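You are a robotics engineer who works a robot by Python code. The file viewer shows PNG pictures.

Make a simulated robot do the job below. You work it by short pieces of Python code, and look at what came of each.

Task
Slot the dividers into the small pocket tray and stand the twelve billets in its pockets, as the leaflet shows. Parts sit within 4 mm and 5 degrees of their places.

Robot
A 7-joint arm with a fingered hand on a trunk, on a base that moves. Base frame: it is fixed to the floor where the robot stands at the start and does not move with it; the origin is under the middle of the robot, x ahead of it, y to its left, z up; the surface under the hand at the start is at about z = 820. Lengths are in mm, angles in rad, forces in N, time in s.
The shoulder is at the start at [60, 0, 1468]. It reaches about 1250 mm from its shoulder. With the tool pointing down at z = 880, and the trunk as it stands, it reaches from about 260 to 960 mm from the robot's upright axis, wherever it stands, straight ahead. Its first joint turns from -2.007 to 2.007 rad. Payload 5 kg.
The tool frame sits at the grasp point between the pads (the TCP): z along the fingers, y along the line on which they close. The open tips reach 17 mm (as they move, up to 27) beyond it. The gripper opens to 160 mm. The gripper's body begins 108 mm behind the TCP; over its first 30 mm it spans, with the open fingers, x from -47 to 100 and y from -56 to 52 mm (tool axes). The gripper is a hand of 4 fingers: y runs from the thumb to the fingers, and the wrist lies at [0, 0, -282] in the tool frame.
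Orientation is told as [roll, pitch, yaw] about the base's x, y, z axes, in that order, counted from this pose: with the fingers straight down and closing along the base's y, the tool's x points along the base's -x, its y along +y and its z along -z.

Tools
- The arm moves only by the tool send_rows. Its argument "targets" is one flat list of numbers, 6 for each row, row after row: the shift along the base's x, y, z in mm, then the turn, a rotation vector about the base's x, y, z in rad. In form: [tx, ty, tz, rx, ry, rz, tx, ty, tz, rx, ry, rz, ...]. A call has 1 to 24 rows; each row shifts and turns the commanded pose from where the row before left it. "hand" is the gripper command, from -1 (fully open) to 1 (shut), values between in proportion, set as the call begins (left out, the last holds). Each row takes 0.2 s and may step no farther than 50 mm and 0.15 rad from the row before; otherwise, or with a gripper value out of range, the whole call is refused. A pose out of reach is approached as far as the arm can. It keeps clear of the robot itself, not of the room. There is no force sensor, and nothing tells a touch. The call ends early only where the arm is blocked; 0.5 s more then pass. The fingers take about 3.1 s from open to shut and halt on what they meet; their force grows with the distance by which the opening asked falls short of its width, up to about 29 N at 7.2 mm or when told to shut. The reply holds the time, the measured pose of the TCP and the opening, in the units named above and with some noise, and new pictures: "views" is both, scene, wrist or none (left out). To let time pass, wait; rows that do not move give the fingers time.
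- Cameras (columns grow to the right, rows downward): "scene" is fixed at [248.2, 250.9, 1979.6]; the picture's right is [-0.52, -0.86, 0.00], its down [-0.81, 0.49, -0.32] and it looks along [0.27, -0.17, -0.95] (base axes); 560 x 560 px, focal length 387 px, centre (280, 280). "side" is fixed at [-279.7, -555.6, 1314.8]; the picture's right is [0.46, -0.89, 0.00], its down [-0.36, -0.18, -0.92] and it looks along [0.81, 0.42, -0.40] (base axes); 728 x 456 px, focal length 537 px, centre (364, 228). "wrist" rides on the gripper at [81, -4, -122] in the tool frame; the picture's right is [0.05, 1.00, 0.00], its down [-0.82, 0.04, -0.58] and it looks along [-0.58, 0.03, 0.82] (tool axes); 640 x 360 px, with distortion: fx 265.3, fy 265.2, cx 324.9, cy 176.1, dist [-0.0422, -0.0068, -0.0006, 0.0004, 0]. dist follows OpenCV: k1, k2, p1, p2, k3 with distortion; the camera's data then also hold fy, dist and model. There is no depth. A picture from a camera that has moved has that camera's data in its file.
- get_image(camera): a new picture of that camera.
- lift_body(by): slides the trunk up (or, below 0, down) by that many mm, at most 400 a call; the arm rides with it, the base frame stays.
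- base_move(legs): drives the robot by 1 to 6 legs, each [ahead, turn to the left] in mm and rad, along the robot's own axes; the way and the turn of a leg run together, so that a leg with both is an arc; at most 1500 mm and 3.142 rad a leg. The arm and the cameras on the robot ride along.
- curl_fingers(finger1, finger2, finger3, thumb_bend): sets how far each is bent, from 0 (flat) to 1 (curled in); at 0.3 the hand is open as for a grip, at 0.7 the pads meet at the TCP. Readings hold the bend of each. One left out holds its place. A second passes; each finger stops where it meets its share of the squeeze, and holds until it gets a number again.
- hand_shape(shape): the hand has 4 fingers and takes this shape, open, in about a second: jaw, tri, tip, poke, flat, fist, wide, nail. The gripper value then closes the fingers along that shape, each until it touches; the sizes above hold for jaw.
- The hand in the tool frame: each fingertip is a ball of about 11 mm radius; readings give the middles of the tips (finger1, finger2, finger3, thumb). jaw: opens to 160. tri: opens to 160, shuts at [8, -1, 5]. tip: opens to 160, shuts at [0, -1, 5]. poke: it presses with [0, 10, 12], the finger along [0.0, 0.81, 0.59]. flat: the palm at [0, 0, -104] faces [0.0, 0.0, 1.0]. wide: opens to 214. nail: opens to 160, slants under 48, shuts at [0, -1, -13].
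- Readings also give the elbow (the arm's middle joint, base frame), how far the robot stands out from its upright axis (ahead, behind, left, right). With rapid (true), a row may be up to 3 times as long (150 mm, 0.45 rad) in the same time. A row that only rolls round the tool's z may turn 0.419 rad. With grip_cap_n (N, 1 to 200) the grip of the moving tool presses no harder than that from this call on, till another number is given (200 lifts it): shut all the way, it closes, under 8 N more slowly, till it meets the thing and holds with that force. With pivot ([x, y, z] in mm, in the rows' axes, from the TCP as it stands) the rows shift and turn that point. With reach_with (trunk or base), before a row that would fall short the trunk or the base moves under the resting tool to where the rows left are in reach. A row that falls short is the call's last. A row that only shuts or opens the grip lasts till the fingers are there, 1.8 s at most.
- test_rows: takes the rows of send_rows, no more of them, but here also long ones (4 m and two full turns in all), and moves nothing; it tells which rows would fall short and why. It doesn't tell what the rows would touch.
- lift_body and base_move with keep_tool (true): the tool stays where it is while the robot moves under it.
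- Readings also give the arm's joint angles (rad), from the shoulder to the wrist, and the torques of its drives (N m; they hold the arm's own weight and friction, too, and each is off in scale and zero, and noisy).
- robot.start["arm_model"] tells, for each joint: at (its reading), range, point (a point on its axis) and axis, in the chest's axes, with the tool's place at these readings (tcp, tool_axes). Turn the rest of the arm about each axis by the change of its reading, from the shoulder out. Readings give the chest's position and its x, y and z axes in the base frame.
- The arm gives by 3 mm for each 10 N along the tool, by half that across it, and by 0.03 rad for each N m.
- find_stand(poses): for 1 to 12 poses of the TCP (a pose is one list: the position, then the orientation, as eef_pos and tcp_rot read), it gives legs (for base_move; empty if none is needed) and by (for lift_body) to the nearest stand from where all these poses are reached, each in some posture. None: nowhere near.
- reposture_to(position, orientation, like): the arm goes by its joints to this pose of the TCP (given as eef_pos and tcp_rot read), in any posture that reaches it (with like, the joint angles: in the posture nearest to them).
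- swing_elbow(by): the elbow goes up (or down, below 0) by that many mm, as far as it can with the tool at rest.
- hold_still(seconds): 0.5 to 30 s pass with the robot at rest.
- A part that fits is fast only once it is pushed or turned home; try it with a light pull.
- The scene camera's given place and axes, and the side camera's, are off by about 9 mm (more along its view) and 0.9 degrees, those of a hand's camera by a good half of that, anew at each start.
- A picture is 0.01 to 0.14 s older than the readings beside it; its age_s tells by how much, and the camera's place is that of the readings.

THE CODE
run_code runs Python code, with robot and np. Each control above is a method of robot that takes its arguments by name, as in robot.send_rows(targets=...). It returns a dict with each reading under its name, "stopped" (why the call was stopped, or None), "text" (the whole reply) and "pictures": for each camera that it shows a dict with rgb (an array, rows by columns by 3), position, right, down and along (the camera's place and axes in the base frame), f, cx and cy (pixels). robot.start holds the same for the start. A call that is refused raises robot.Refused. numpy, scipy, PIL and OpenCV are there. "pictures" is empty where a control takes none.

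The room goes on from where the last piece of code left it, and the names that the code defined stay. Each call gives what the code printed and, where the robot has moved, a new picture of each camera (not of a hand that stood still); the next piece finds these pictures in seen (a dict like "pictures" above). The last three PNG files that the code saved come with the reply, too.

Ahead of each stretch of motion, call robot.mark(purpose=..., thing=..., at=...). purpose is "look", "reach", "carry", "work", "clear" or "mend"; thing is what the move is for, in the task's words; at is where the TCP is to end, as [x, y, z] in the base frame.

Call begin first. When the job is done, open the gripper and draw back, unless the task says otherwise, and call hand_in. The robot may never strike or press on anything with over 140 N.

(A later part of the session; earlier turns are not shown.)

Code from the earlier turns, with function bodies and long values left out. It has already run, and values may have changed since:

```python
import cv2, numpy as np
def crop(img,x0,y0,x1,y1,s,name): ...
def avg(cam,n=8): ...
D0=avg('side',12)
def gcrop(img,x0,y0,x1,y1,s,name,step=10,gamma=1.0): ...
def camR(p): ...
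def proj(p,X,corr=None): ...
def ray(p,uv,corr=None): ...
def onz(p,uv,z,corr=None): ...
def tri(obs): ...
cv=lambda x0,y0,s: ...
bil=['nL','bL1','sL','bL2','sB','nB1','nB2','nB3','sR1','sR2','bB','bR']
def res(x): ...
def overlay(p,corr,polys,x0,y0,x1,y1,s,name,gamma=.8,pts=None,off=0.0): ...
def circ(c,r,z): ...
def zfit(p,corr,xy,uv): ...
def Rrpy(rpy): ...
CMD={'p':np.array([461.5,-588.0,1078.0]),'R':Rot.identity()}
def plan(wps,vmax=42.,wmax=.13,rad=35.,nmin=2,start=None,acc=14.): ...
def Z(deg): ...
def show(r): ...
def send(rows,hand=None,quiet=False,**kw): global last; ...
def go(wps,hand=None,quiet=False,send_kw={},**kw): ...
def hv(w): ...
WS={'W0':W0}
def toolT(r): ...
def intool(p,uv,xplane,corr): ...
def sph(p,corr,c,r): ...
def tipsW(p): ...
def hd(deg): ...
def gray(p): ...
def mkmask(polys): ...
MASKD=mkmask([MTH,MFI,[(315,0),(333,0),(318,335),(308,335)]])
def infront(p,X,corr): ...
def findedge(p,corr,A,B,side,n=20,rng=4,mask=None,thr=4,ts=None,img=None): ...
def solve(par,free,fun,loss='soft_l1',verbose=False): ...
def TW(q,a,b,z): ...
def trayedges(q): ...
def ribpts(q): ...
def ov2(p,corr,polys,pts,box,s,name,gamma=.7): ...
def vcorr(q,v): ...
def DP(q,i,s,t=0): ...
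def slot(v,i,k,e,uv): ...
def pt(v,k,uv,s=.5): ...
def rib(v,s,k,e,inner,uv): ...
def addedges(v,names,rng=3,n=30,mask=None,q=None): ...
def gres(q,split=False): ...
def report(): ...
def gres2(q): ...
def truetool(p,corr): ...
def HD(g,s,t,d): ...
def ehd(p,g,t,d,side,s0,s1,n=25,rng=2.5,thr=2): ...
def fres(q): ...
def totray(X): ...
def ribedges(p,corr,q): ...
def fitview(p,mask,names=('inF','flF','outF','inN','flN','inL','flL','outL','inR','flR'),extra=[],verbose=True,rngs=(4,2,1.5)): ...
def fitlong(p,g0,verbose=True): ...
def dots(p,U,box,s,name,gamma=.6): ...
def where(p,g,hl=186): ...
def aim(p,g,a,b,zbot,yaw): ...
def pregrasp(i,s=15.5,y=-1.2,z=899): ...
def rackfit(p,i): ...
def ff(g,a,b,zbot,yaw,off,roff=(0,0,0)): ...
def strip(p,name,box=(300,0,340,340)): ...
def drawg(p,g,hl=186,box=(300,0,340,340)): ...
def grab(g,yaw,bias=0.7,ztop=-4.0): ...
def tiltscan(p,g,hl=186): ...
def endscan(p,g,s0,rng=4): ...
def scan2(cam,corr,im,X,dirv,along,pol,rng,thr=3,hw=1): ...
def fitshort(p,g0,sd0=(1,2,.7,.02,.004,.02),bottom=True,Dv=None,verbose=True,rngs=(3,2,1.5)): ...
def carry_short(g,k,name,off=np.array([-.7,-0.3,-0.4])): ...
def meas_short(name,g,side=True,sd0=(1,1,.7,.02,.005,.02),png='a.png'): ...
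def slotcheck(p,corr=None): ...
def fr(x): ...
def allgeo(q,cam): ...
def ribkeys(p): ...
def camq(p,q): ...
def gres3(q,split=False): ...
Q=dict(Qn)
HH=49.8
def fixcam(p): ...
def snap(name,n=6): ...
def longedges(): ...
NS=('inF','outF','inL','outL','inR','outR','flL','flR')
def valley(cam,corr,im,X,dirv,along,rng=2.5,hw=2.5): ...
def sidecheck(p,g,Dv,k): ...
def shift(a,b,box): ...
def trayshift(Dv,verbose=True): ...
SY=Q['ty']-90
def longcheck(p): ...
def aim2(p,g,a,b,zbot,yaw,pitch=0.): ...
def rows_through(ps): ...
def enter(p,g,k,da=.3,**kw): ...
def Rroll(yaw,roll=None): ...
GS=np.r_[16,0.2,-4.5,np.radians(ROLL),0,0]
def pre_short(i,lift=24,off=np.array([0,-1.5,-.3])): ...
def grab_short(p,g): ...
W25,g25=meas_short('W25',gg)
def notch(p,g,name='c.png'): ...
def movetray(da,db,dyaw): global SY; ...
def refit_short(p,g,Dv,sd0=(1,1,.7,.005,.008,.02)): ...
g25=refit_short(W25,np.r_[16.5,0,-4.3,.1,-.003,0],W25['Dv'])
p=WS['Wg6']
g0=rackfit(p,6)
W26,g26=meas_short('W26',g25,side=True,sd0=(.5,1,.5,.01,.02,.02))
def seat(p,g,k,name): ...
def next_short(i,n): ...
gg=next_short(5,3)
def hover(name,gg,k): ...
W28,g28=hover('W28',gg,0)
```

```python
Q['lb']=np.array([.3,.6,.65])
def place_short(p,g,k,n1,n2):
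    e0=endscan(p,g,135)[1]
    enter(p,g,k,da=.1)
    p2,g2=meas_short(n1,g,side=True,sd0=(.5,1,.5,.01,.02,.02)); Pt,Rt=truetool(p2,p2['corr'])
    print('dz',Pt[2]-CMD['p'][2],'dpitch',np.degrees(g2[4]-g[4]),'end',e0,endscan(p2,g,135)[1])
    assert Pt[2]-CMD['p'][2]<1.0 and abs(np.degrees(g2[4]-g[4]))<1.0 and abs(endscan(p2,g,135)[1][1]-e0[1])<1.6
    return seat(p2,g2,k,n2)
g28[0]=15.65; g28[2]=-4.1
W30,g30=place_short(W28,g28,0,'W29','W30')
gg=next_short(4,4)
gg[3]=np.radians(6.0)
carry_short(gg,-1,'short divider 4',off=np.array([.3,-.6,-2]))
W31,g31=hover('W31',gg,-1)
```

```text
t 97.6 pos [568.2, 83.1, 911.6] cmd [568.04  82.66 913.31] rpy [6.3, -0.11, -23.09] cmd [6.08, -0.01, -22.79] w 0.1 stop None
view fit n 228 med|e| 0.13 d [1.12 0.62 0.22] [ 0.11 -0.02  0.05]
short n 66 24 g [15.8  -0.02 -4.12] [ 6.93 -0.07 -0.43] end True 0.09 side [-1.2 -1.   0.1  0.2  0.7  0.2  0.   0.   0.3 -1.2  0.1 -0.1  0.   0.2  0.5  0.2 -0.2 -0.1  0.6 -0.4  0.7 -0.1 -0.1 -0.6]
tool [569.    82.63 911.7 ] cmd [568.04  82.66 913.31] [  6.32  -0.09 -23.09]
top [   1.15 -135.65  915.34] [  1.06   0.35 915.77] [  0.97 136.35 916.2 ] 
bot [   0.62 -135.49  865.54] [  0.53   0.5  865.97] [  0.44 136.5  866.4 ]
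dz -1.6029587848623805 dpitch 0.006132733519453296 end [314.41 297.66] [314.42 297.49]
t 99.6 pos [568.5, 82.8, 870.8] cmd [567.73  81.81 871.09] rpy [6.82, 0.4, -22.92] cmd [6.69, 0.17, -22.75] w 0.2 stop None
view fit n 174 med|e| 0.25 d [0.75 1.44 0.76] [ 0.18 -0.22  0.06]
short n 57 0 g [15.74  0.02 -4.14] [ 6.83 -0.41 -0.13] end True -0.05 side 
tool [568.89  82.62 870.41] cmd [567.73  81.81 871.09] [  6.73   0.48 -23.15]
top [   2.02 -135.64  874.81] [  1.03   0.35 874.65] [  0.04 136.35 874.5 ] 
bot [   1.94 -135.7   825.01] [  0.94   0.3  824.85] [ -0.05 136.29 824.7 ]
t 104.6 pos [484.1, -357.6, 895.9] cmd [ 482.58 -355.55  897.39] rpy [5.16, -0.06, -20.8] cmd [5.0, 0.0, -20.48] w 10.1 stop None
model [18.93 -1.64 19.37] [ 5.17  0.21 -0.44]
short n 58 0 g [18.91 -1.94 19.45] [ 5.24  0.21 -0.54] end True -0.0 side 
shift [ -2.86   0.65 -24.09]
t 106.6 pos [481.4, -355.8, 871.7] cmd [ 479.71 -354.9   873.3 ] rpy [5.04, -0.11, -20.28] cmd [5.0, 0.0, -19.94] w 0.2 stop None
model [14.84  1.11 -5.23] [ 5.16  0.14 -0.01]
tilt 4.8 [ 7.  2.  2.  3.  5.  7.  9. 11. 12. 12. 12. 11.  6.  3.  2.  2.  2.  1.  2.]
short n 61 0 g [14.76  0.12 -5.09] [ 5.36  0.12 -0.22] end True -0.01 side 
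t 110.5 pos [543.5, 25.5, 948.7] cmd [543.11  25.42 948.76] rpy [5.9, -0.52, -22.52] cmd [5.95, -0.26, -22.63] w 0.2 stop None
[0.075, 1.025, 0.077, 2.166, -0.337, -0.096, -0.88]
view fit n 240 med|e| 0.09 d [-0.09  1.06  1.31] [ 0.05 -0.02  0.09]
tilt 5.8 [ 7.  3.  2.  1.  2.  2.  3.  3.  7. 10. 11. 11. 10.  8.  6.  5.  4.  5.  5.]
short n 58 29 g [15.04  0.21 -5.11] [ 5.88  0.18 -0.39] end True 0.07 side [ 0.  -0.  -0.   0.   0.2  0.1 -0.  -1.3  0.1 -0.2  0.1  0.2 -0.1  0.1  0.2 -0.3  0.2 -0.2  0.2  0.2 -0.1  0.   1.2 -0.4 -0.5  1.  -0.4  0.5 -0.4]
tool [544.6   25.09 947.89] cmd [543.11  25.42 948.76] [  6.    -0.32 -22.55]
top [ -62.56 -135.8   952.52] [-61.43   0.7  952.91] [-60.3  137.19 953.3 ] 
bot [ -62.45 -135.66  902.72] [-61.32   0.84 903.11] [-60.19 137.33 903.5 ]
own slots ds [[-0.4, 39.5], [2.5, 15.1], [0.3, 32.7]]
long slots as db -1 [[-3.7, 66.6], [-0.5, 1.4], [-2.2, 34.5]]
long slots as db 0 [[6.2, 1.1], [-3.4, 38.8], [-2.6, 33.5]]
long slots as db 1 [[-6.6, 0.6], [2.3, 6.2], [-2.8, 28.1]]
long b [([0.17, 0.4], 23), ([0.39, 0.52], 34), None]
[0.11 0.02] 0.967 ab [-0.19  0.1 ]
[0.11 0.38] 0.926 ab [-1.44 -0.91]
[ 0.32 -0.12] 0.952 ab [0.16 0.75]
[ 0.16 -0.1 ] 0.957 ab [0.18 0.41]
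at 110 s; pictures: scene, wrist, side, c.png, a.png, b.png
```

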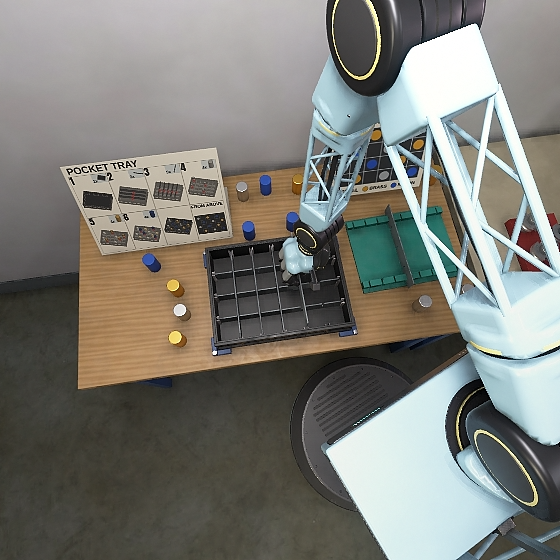

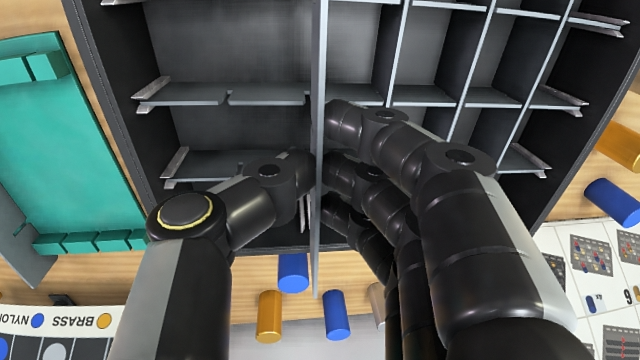

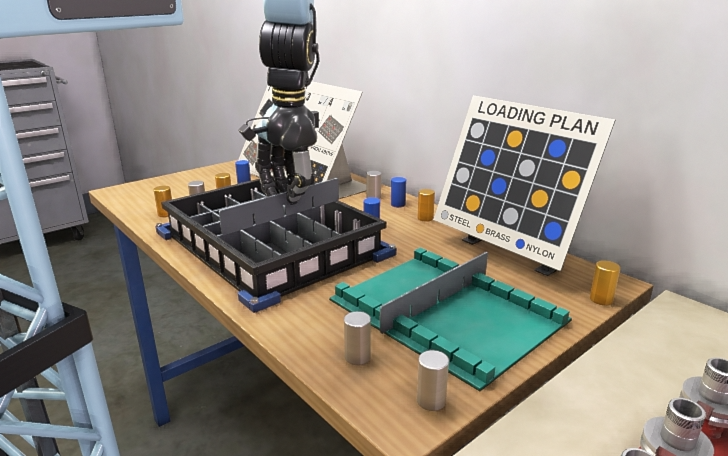

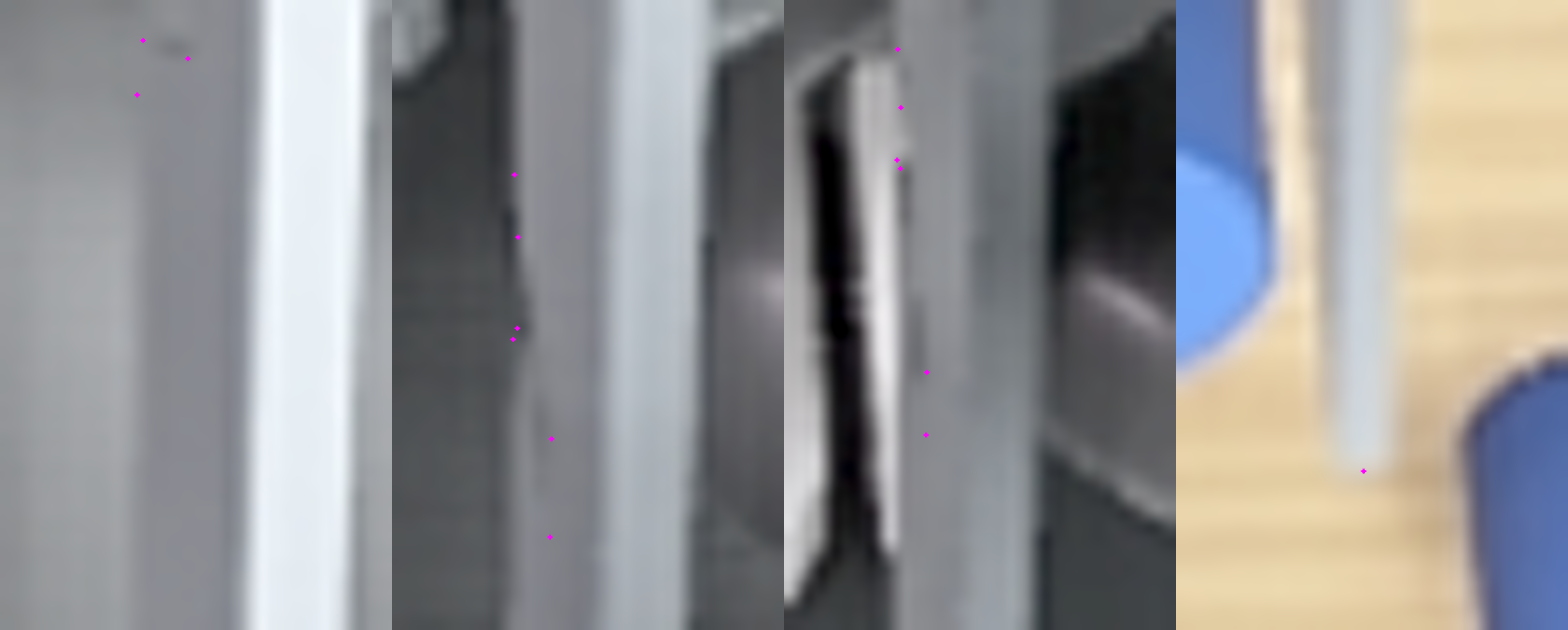

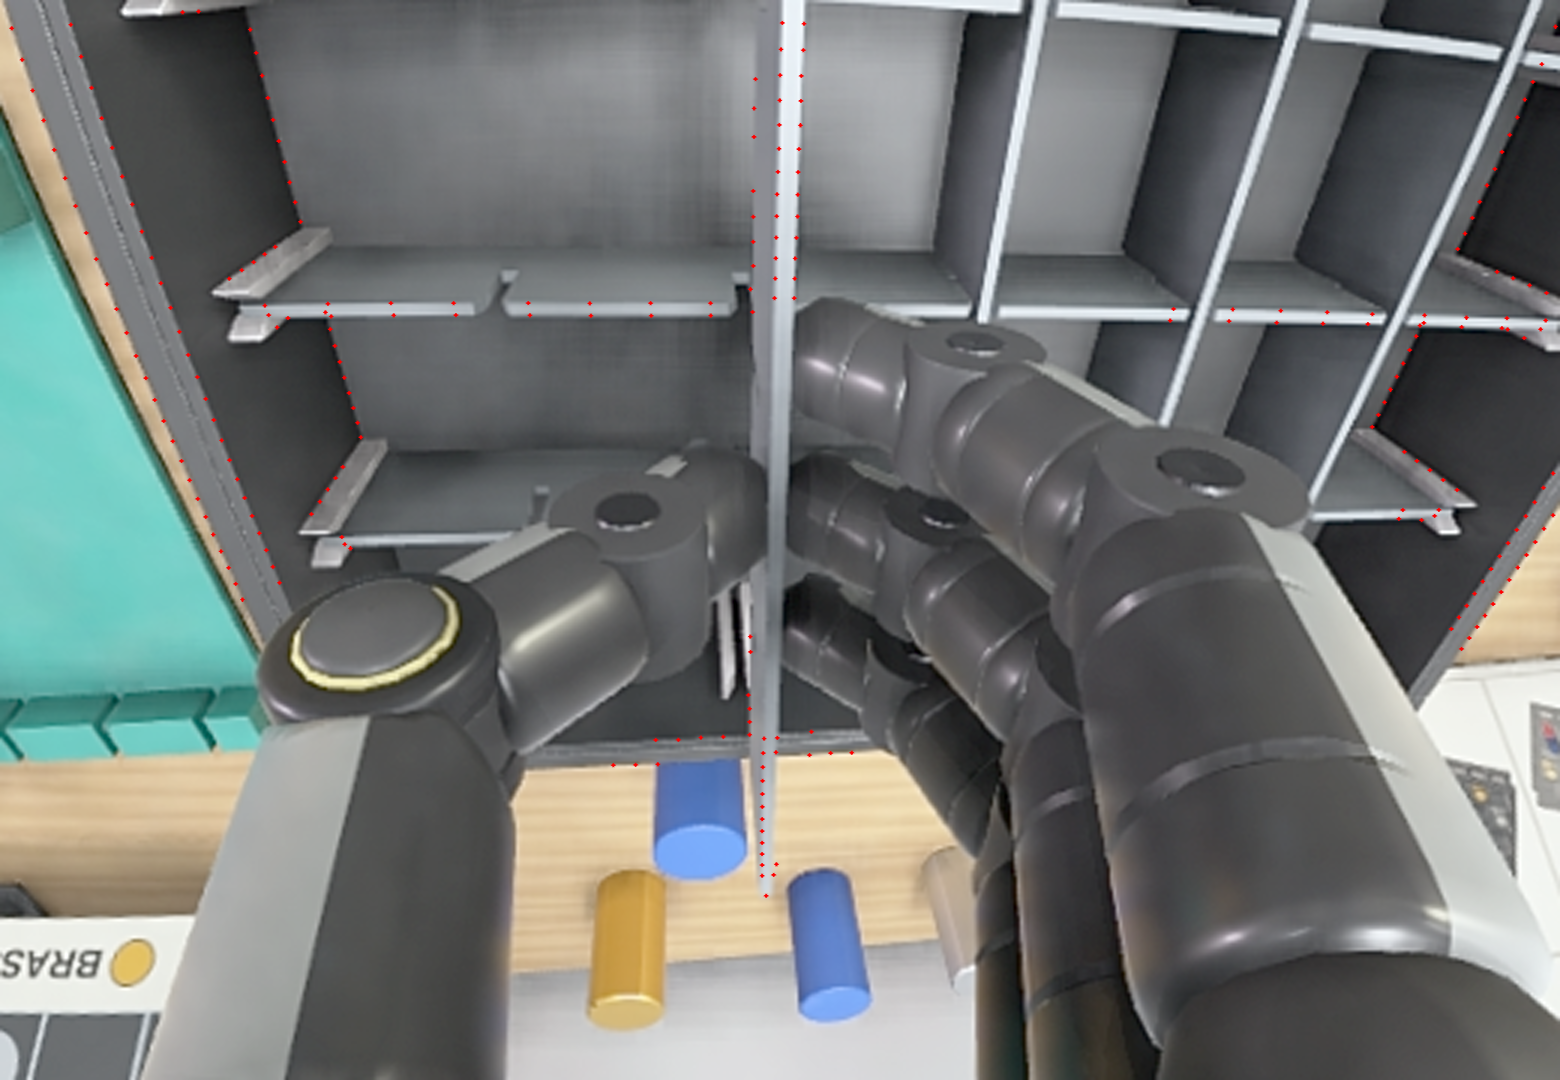

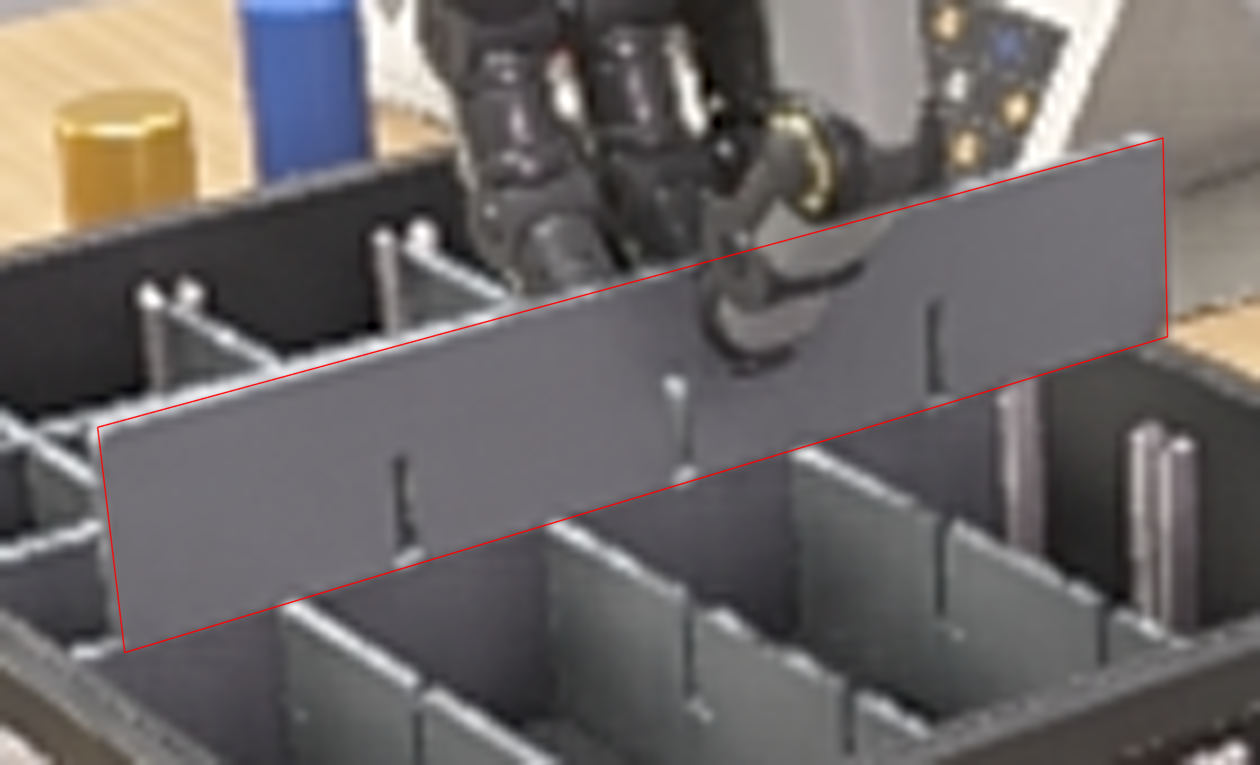

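```python
Q['lb']=np.array([.3,.5,.55])
g31[0]=14.78; g31[2]=-4.97
W33,g33=place_short(W31,g31,-1,'W32','W33')
GS[0]=16.6
_pre=pre_short
def pre_short(i,lift=24,off=None): return _pre(i,lift,np.array([.8,-.8,-1.]))
gg=next_short(3,5)
gg[3]=np.radians(6.0)
carry_short(gg,-2,'short divider 5',off=np.array([.8,-.5,-1.]))
W34,g34=hover('W34',gg,-2)
```

```text
t 113.0 pos [541.2, 24.2, 909.8] cmd [542.14  24.57 910.74] rpy [6.07, -0.29, -23.38] cmd [5.82, -0.09, -23.11] w 0.2 stop None
view fit n 206 med|e| 0.1 d [ 1.59  2.9  -0.47] [ 0.12 -0.08  0.07]
short n 67 24 g [14.86  0.07 -5.26] [ 5.74  0.42 -0.57] end True 0.02 side [-0.   0.4 -0.2 -0.1  0.2  1.1 -0.2 -0.1  0.2  0.1 -0.1  0.1  0.2  0.3 -0.1 -0.9  0.1  0.1  1.2 -0.1  0.7 -0.1 -0.1 -0.9]
tool [543.2   24.57 909.78] cmd [542.14  24.57 910.74] [  5.92  -0.28 -23.34]
top [ -62.1  -136.22  915.21] [-62.4   -0.22 914.95] [-62.69 135.78 914.7 ] 
bot [ -61.94 -136.31  865.41] [-62.24  -0.31 865.15] [-62.54 135.69 864.9 ]
dz -0.9536679075264374 dpitch 0.23729337295083447 end [315.4  298.54] [315.41 298.21]
t 115.0 pos [543.4, 24.5, 870.1] cmd [542.71  24.31 869.41] rpy [6.02, -0.4, -23.38] cmd [5.64, -0.2, -22.98] w 0.2 stop None
view fit n 153 med|e| 0.13 d [0.36 1.49 0.33] [ 0.09 -0.1   0.04]
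short n 55 0 g [14.85  0.16 -5.26] [ 6.34  0.3  -0.58] end True -0.01 side 
tool [544.65  24.03 869.21] cmd [542.71  24.31 869.41] [  5.92  -0.36 -23.35]
top [ -61.95 -134.66  874.17] [-62.25   1.34 874.37] [-62.56 137.34 874.57] 
bot [ -62.31 -134.59  824.37] [-62.62   1.41 824.57] [-62.92 137.41 824.77]
t 119.8 pos [496.1, -316.1, 898.4] cmd [ 495.34 -318.21  897.59] rpy [4.98, 0.11, -20.45] cmd [5.0, 0.0, -20.49] w 10.2 stop None
model [14.86 -4.3  22.01] [ 5.09 -0.25 -0.15]
short n 60 0 g [15.14 -4.11 22.27] [ 5.06 -0.23 -0.29] end True 0.05 side 
shift [  0.54  -2.74 -27.09]
t 122.1 pos [497.3, -320.5, 869.7] cmd [ 495.89 -320.95  870.5 ] rpy [4.98, 0.11, -20.45] cmd [5.0, 0.0, -20.2] w 0.0 stop None
model [18.82  3.42 -6.67] [ 5.   -0.1  -0.23]
tilt 2.8 [11. 12. 12.  9.  7.  5.  3.  1.  1.  1.  2.  3.  4.  3.  3.  2.  2.  2.  2.]
short n 48 0 g [18.21 -0.18 -6.89] [ 2.5  -0.16 -0.45] end True -0.1 side 
t 125.3 pos [523.9, -33.2, 945.6] cmd [521.77 -33.54 945.89] rpy [6.19, -0.11, -22.86] cmd [5.95, 0.03, -22.62] w 0.1 stop None
[0.201, 1.033, 0.066, 2.194, -0.415, -0.122, -0.925]
view fit n 189 med|e| 0.12 d [ 1.39  1.34 -0.01] [ 0.04 -0.1   0.02]
tilt 5.0 [ 2.  2.  1.  2.  2.  2.  5.  9. 11. 11. 11. 10.  7.  6.  5.  5.  5.  4.  3.]
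short n 56 30 g [18.39  0.62 -7.62] [ 5.22 -0.07  0.1 ] end True 0.1 side [-0.1 -0.1 -0.1  0.1  0.   0.7 -0.  -0.  -0.6  0.1  0.3  0.2  0.   0.3  0.2  0.1  1.   0.1 -0.1 -0.   0.1 -0.2 -0.3 -0.4  0.5 -0.3  0.8 -0.3  0.3 -0.3]
tool [524.06 -33.45 944.33] cmd [521.77 -33.54 945.89] [  6.15  -0.12 -22.92]
top [-122.19 -135.57  951.48] [-123.13    0.92  951.93] [-124.08  137.42  952.37] 
bot [-121.37 -135.41  901.69] [-122.32    1.09  902.13] [-123.27  137.59  902.58]
own slots ds [[0.6, 37.4], [3.8, 9.3], [-0.2, 14.6]]
long slots as db -1 [[-3.5, 54.0], [-3.4, 72.7], [-4.8, 7.4]]
long slots as db 0 [[-3.2, 50.5], [3.6, 6.3], [2.4, 43.8]]
long slots as db 1 [[-3.2, 53.5], [6.5, 13.3], [6.4, 3.9]]
long b [([0.08, 0.43], 18), ([0.4, 0.43], 35), ([0.45, 0.81], 11)]
[0.11 0.01] 0.969 ab [-0.17  0.12]
[0.1 0.4] 0.921 ab [-1.49 -0.96]
[ 0.31 -0.11] 0.959 ab [0.13 0.74]
[ 0.1  -0.13] 0.941 ab [0.33 0.38]
at 125 s; pictures: scene, wrist, side, c.png, a.png, b.png
```

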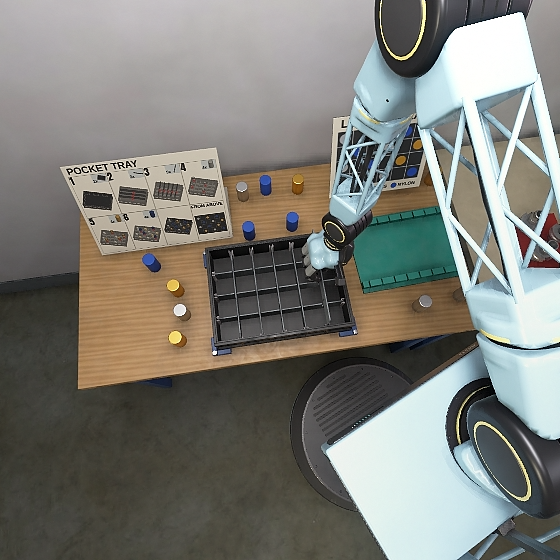

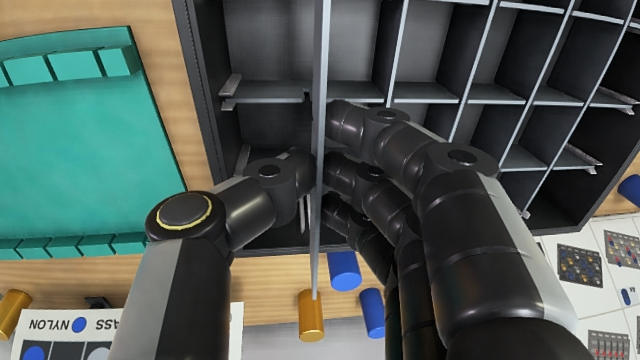

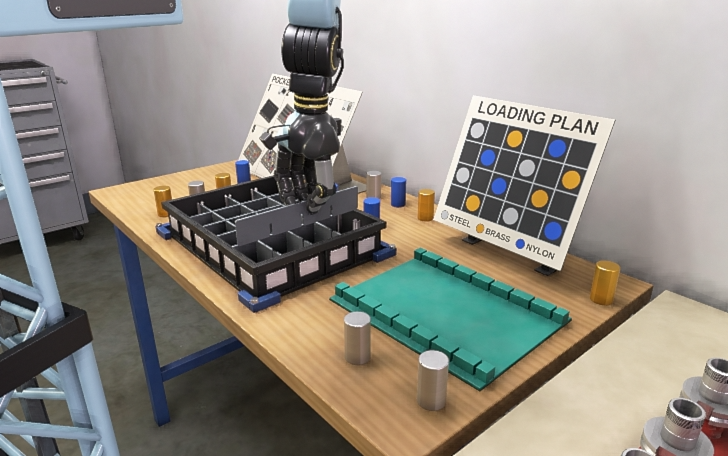

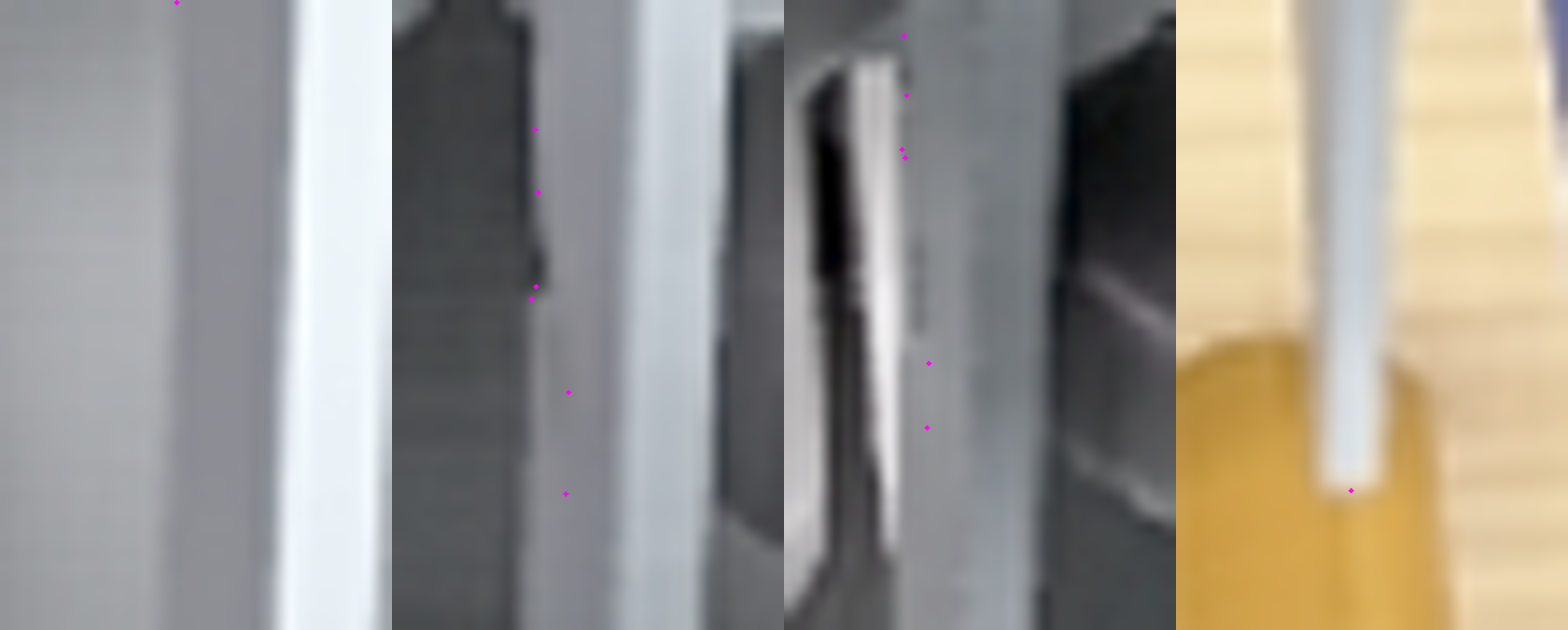

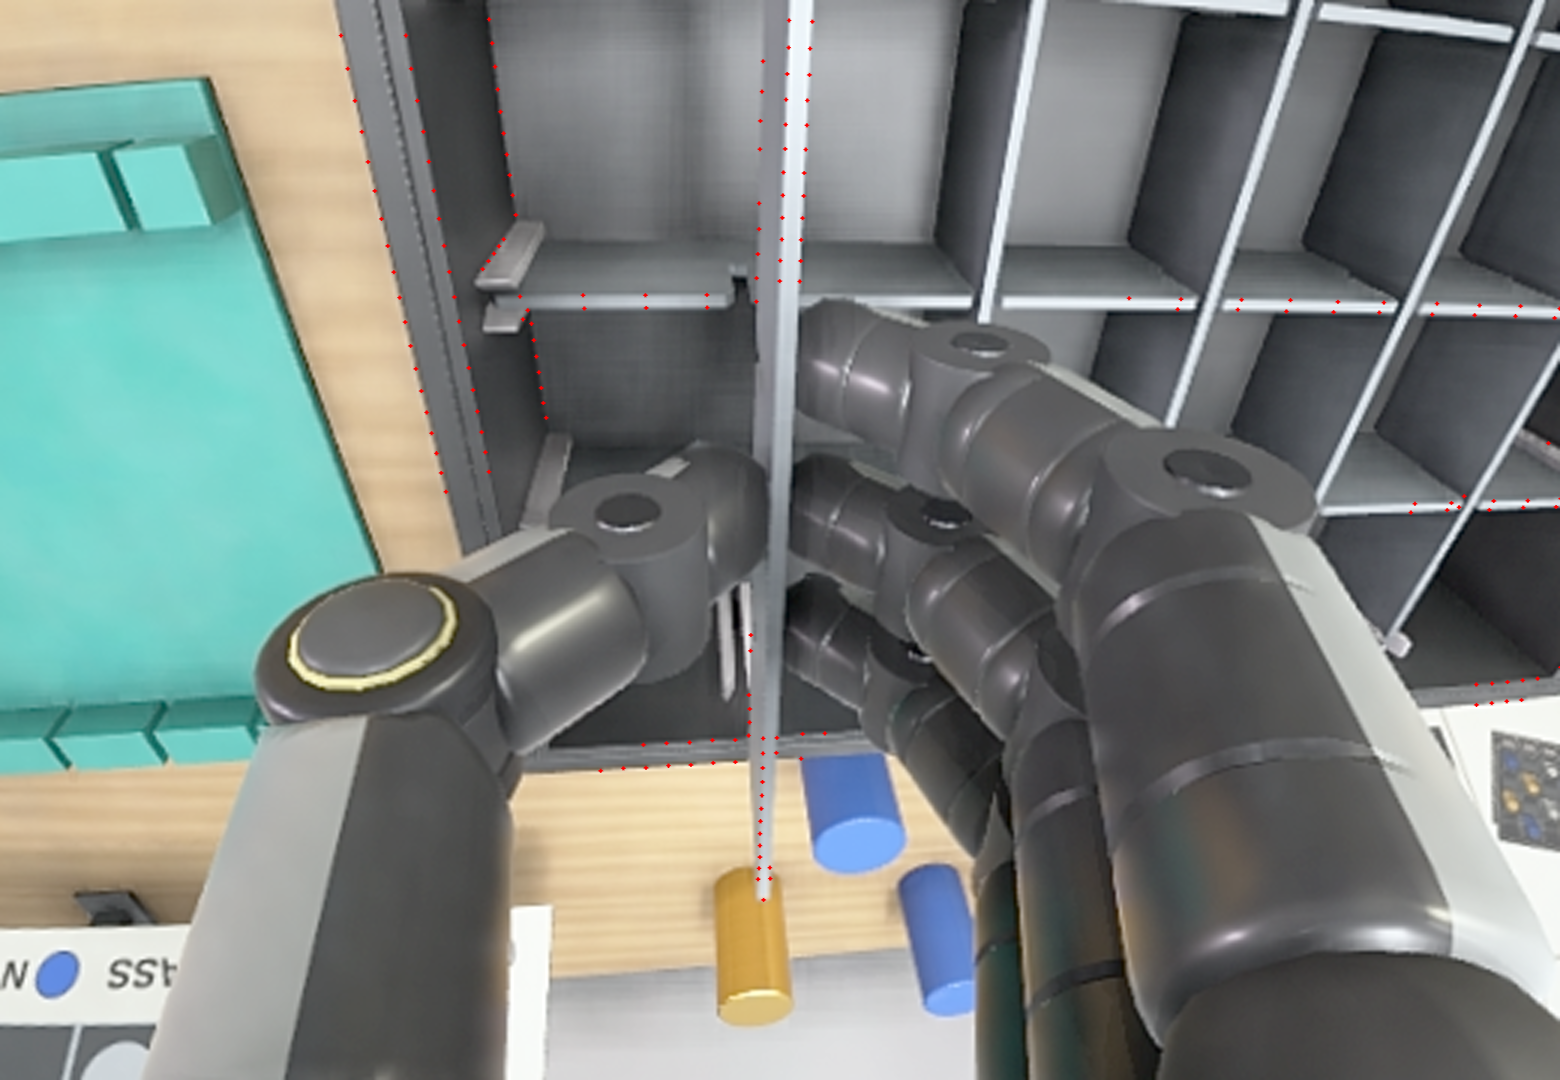

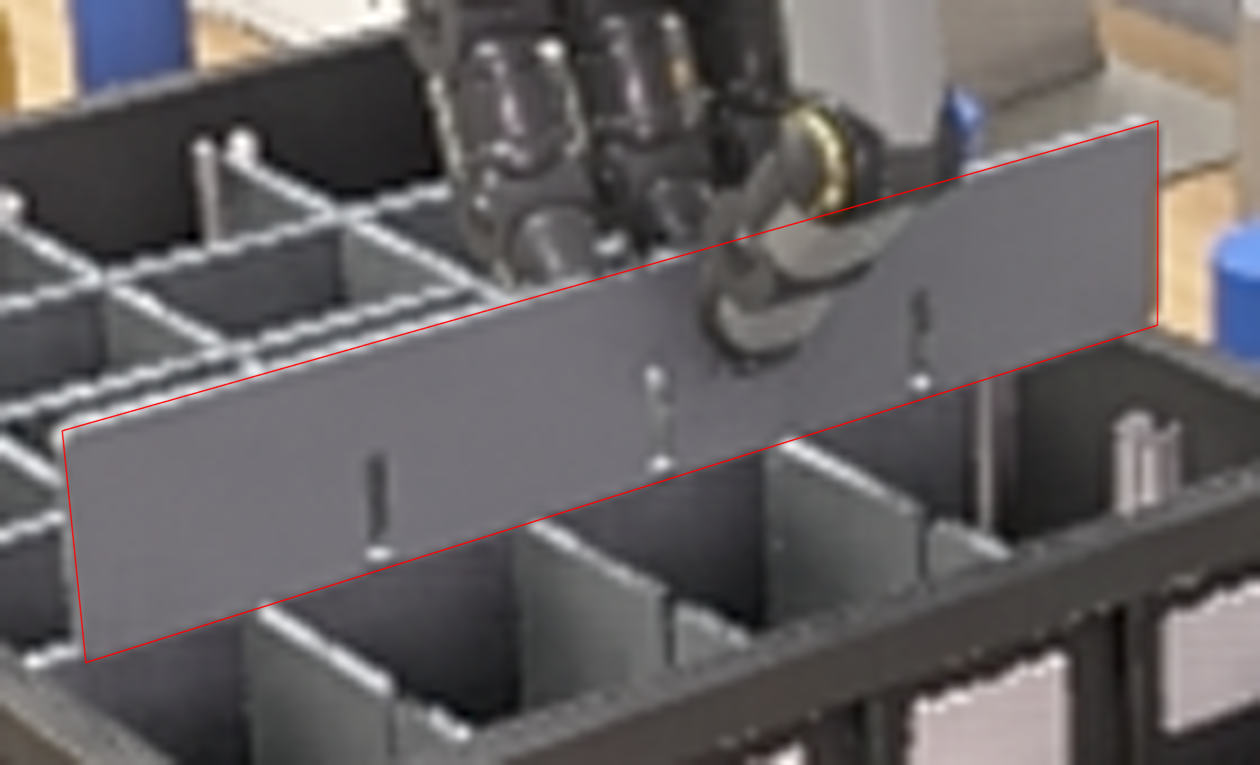

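```python
Q['lb']=np.array([.25,.42,.6])
W36,g36=place_short(W34,g34,-2,'W35','W36')
print(last['joint torques'])
D36=avg('side',4); gcrop(D36['rgb'],160,130,400,300,6,'b.png',gamma=.7)
for k in bil: print(k,Q['X'+k],totray(Q['X'+k]))
w_=cv(60,0,3); W36['read']=last
print(intool(W36,[w_(627,511)],13,Q['cW']),intool(W36,[w_(372,633)],17,Q['cW']),intool(W36,[w_(978,343)],42,Q['cW']),intool(W36,[w_(1205,472)],43,Q['cW']))
```

```text
t 127.9 pos [522.0, -35.6, 907.9] cmd [520.56 -35.02 908.7 ] rpy [5.21, 0.06, -22.4] cmd [5.01, 0.23, -22.22] w 0.4 stop None
view fit n 160 med|e| 0.13 d [ 1.63  1.78 -0.32] [-0.02 -0.17  0.12]
short n 63 16 g [18.28  0.59 -7.15] [ 5.27 -0.2   0.1 ] end True 0.16 side [-0.1 -0.5  1.1  0.  -0.   0.2  0.2 -0.6  0.1  0.6 -0.8  1.3 -0.1 -1.  -0.  -0.4]
tool [522.87 -35.27 907.83] cmd [520.56 -35.02 908.7 ] [  5.11   0.03 -22.46]
top [-125.39 -135.33  914.62] [-125.27    0.67  915.01] [-125.15  136.67  915.4 ] 
bot [-125.53 -135.19  864.82] [-125.41    0.81  865.21] [-125.29  136.81  865.6 ]
dz -0.8690735639640934 dpitch -0.12936773309231486 end [314.52 299.91] [314.53 299.74]
t 130.0 pos [521.5, -35.8, 866.9] cmd [520.41 -34.63 867.23] rpy [5.27, 0.57, -22.4] cmd [5.18, 0.39, -22.27] w 0.4 stop None
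view fit n 118 med|e| 0.13 d [1.99 0.96 0.47] [ 0.06 -0.16  0.04]
short n 57 0 g [18.26  0.57 -7.07] [ 5.34 -0.38  0.22] end True -0.01 side 
tool [521.94 -35.28 867.66] cmd [520.41 -34.63 867.23] [  5.15   0.6  -22.5 ]
top [-125.38 -136.1   875.49] [-125.64   -0.1   874.94] [-125.89  135.9   874.4 ] 
bot [-125.56 -136.3   825.69] [-125.81   -0.3   825.14] [-126.07  135.7   824.6 ]
[-4.91, -30.4, -3.27, -0.18, 0.44, 0.31, 0.11]
nL [826.69 375.99 887.47] [[371.32 141.14 887.47]]
bL1 [714.27 348.99 887.53] [[303.16  47.77 887.53]]
sL [637.01 365.02 887.46] [[288.22 -29.72 887.46]]
bL2 [572.95 410.85 887.48] [[ 305.88 -106.48  887.48]]
sB [900.08  12.96 887.53] [[ 64.48 348.55 887.53]]
nB1 [882.62 -63.62 887.54] [[-12.93 361.9  887.54]]
nB2 [765.55  65.08 887.59] [[ 60.82 204.33 887.59]]
nB3 [723.54 -68.51 887.59] [[-78.64 216.95 887.59]]
sR1 [ 293.27 -257.2   887.53] [[-418.35 -107.61  887.53]]
sR2 [ 255.41 -386.47  887.52] [[-552.24  -92.82  887.52]]
bB [ 830.52 -156.48  887.52] [[-118.69  349.54  887.52]]
bR [ 626.24 -561.77  887.44] [[-571.37  316.91  887.44]]
[[ 13.   -25.26 -16.49]] [[ 17.   -50.83 -51.57]] [[ 42.   28.3 -11.3]] [[ 43.    46.13 -49.44]]
at 130 s; pictures: scene, wrist, side, a.png, W36.png, b.png
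```

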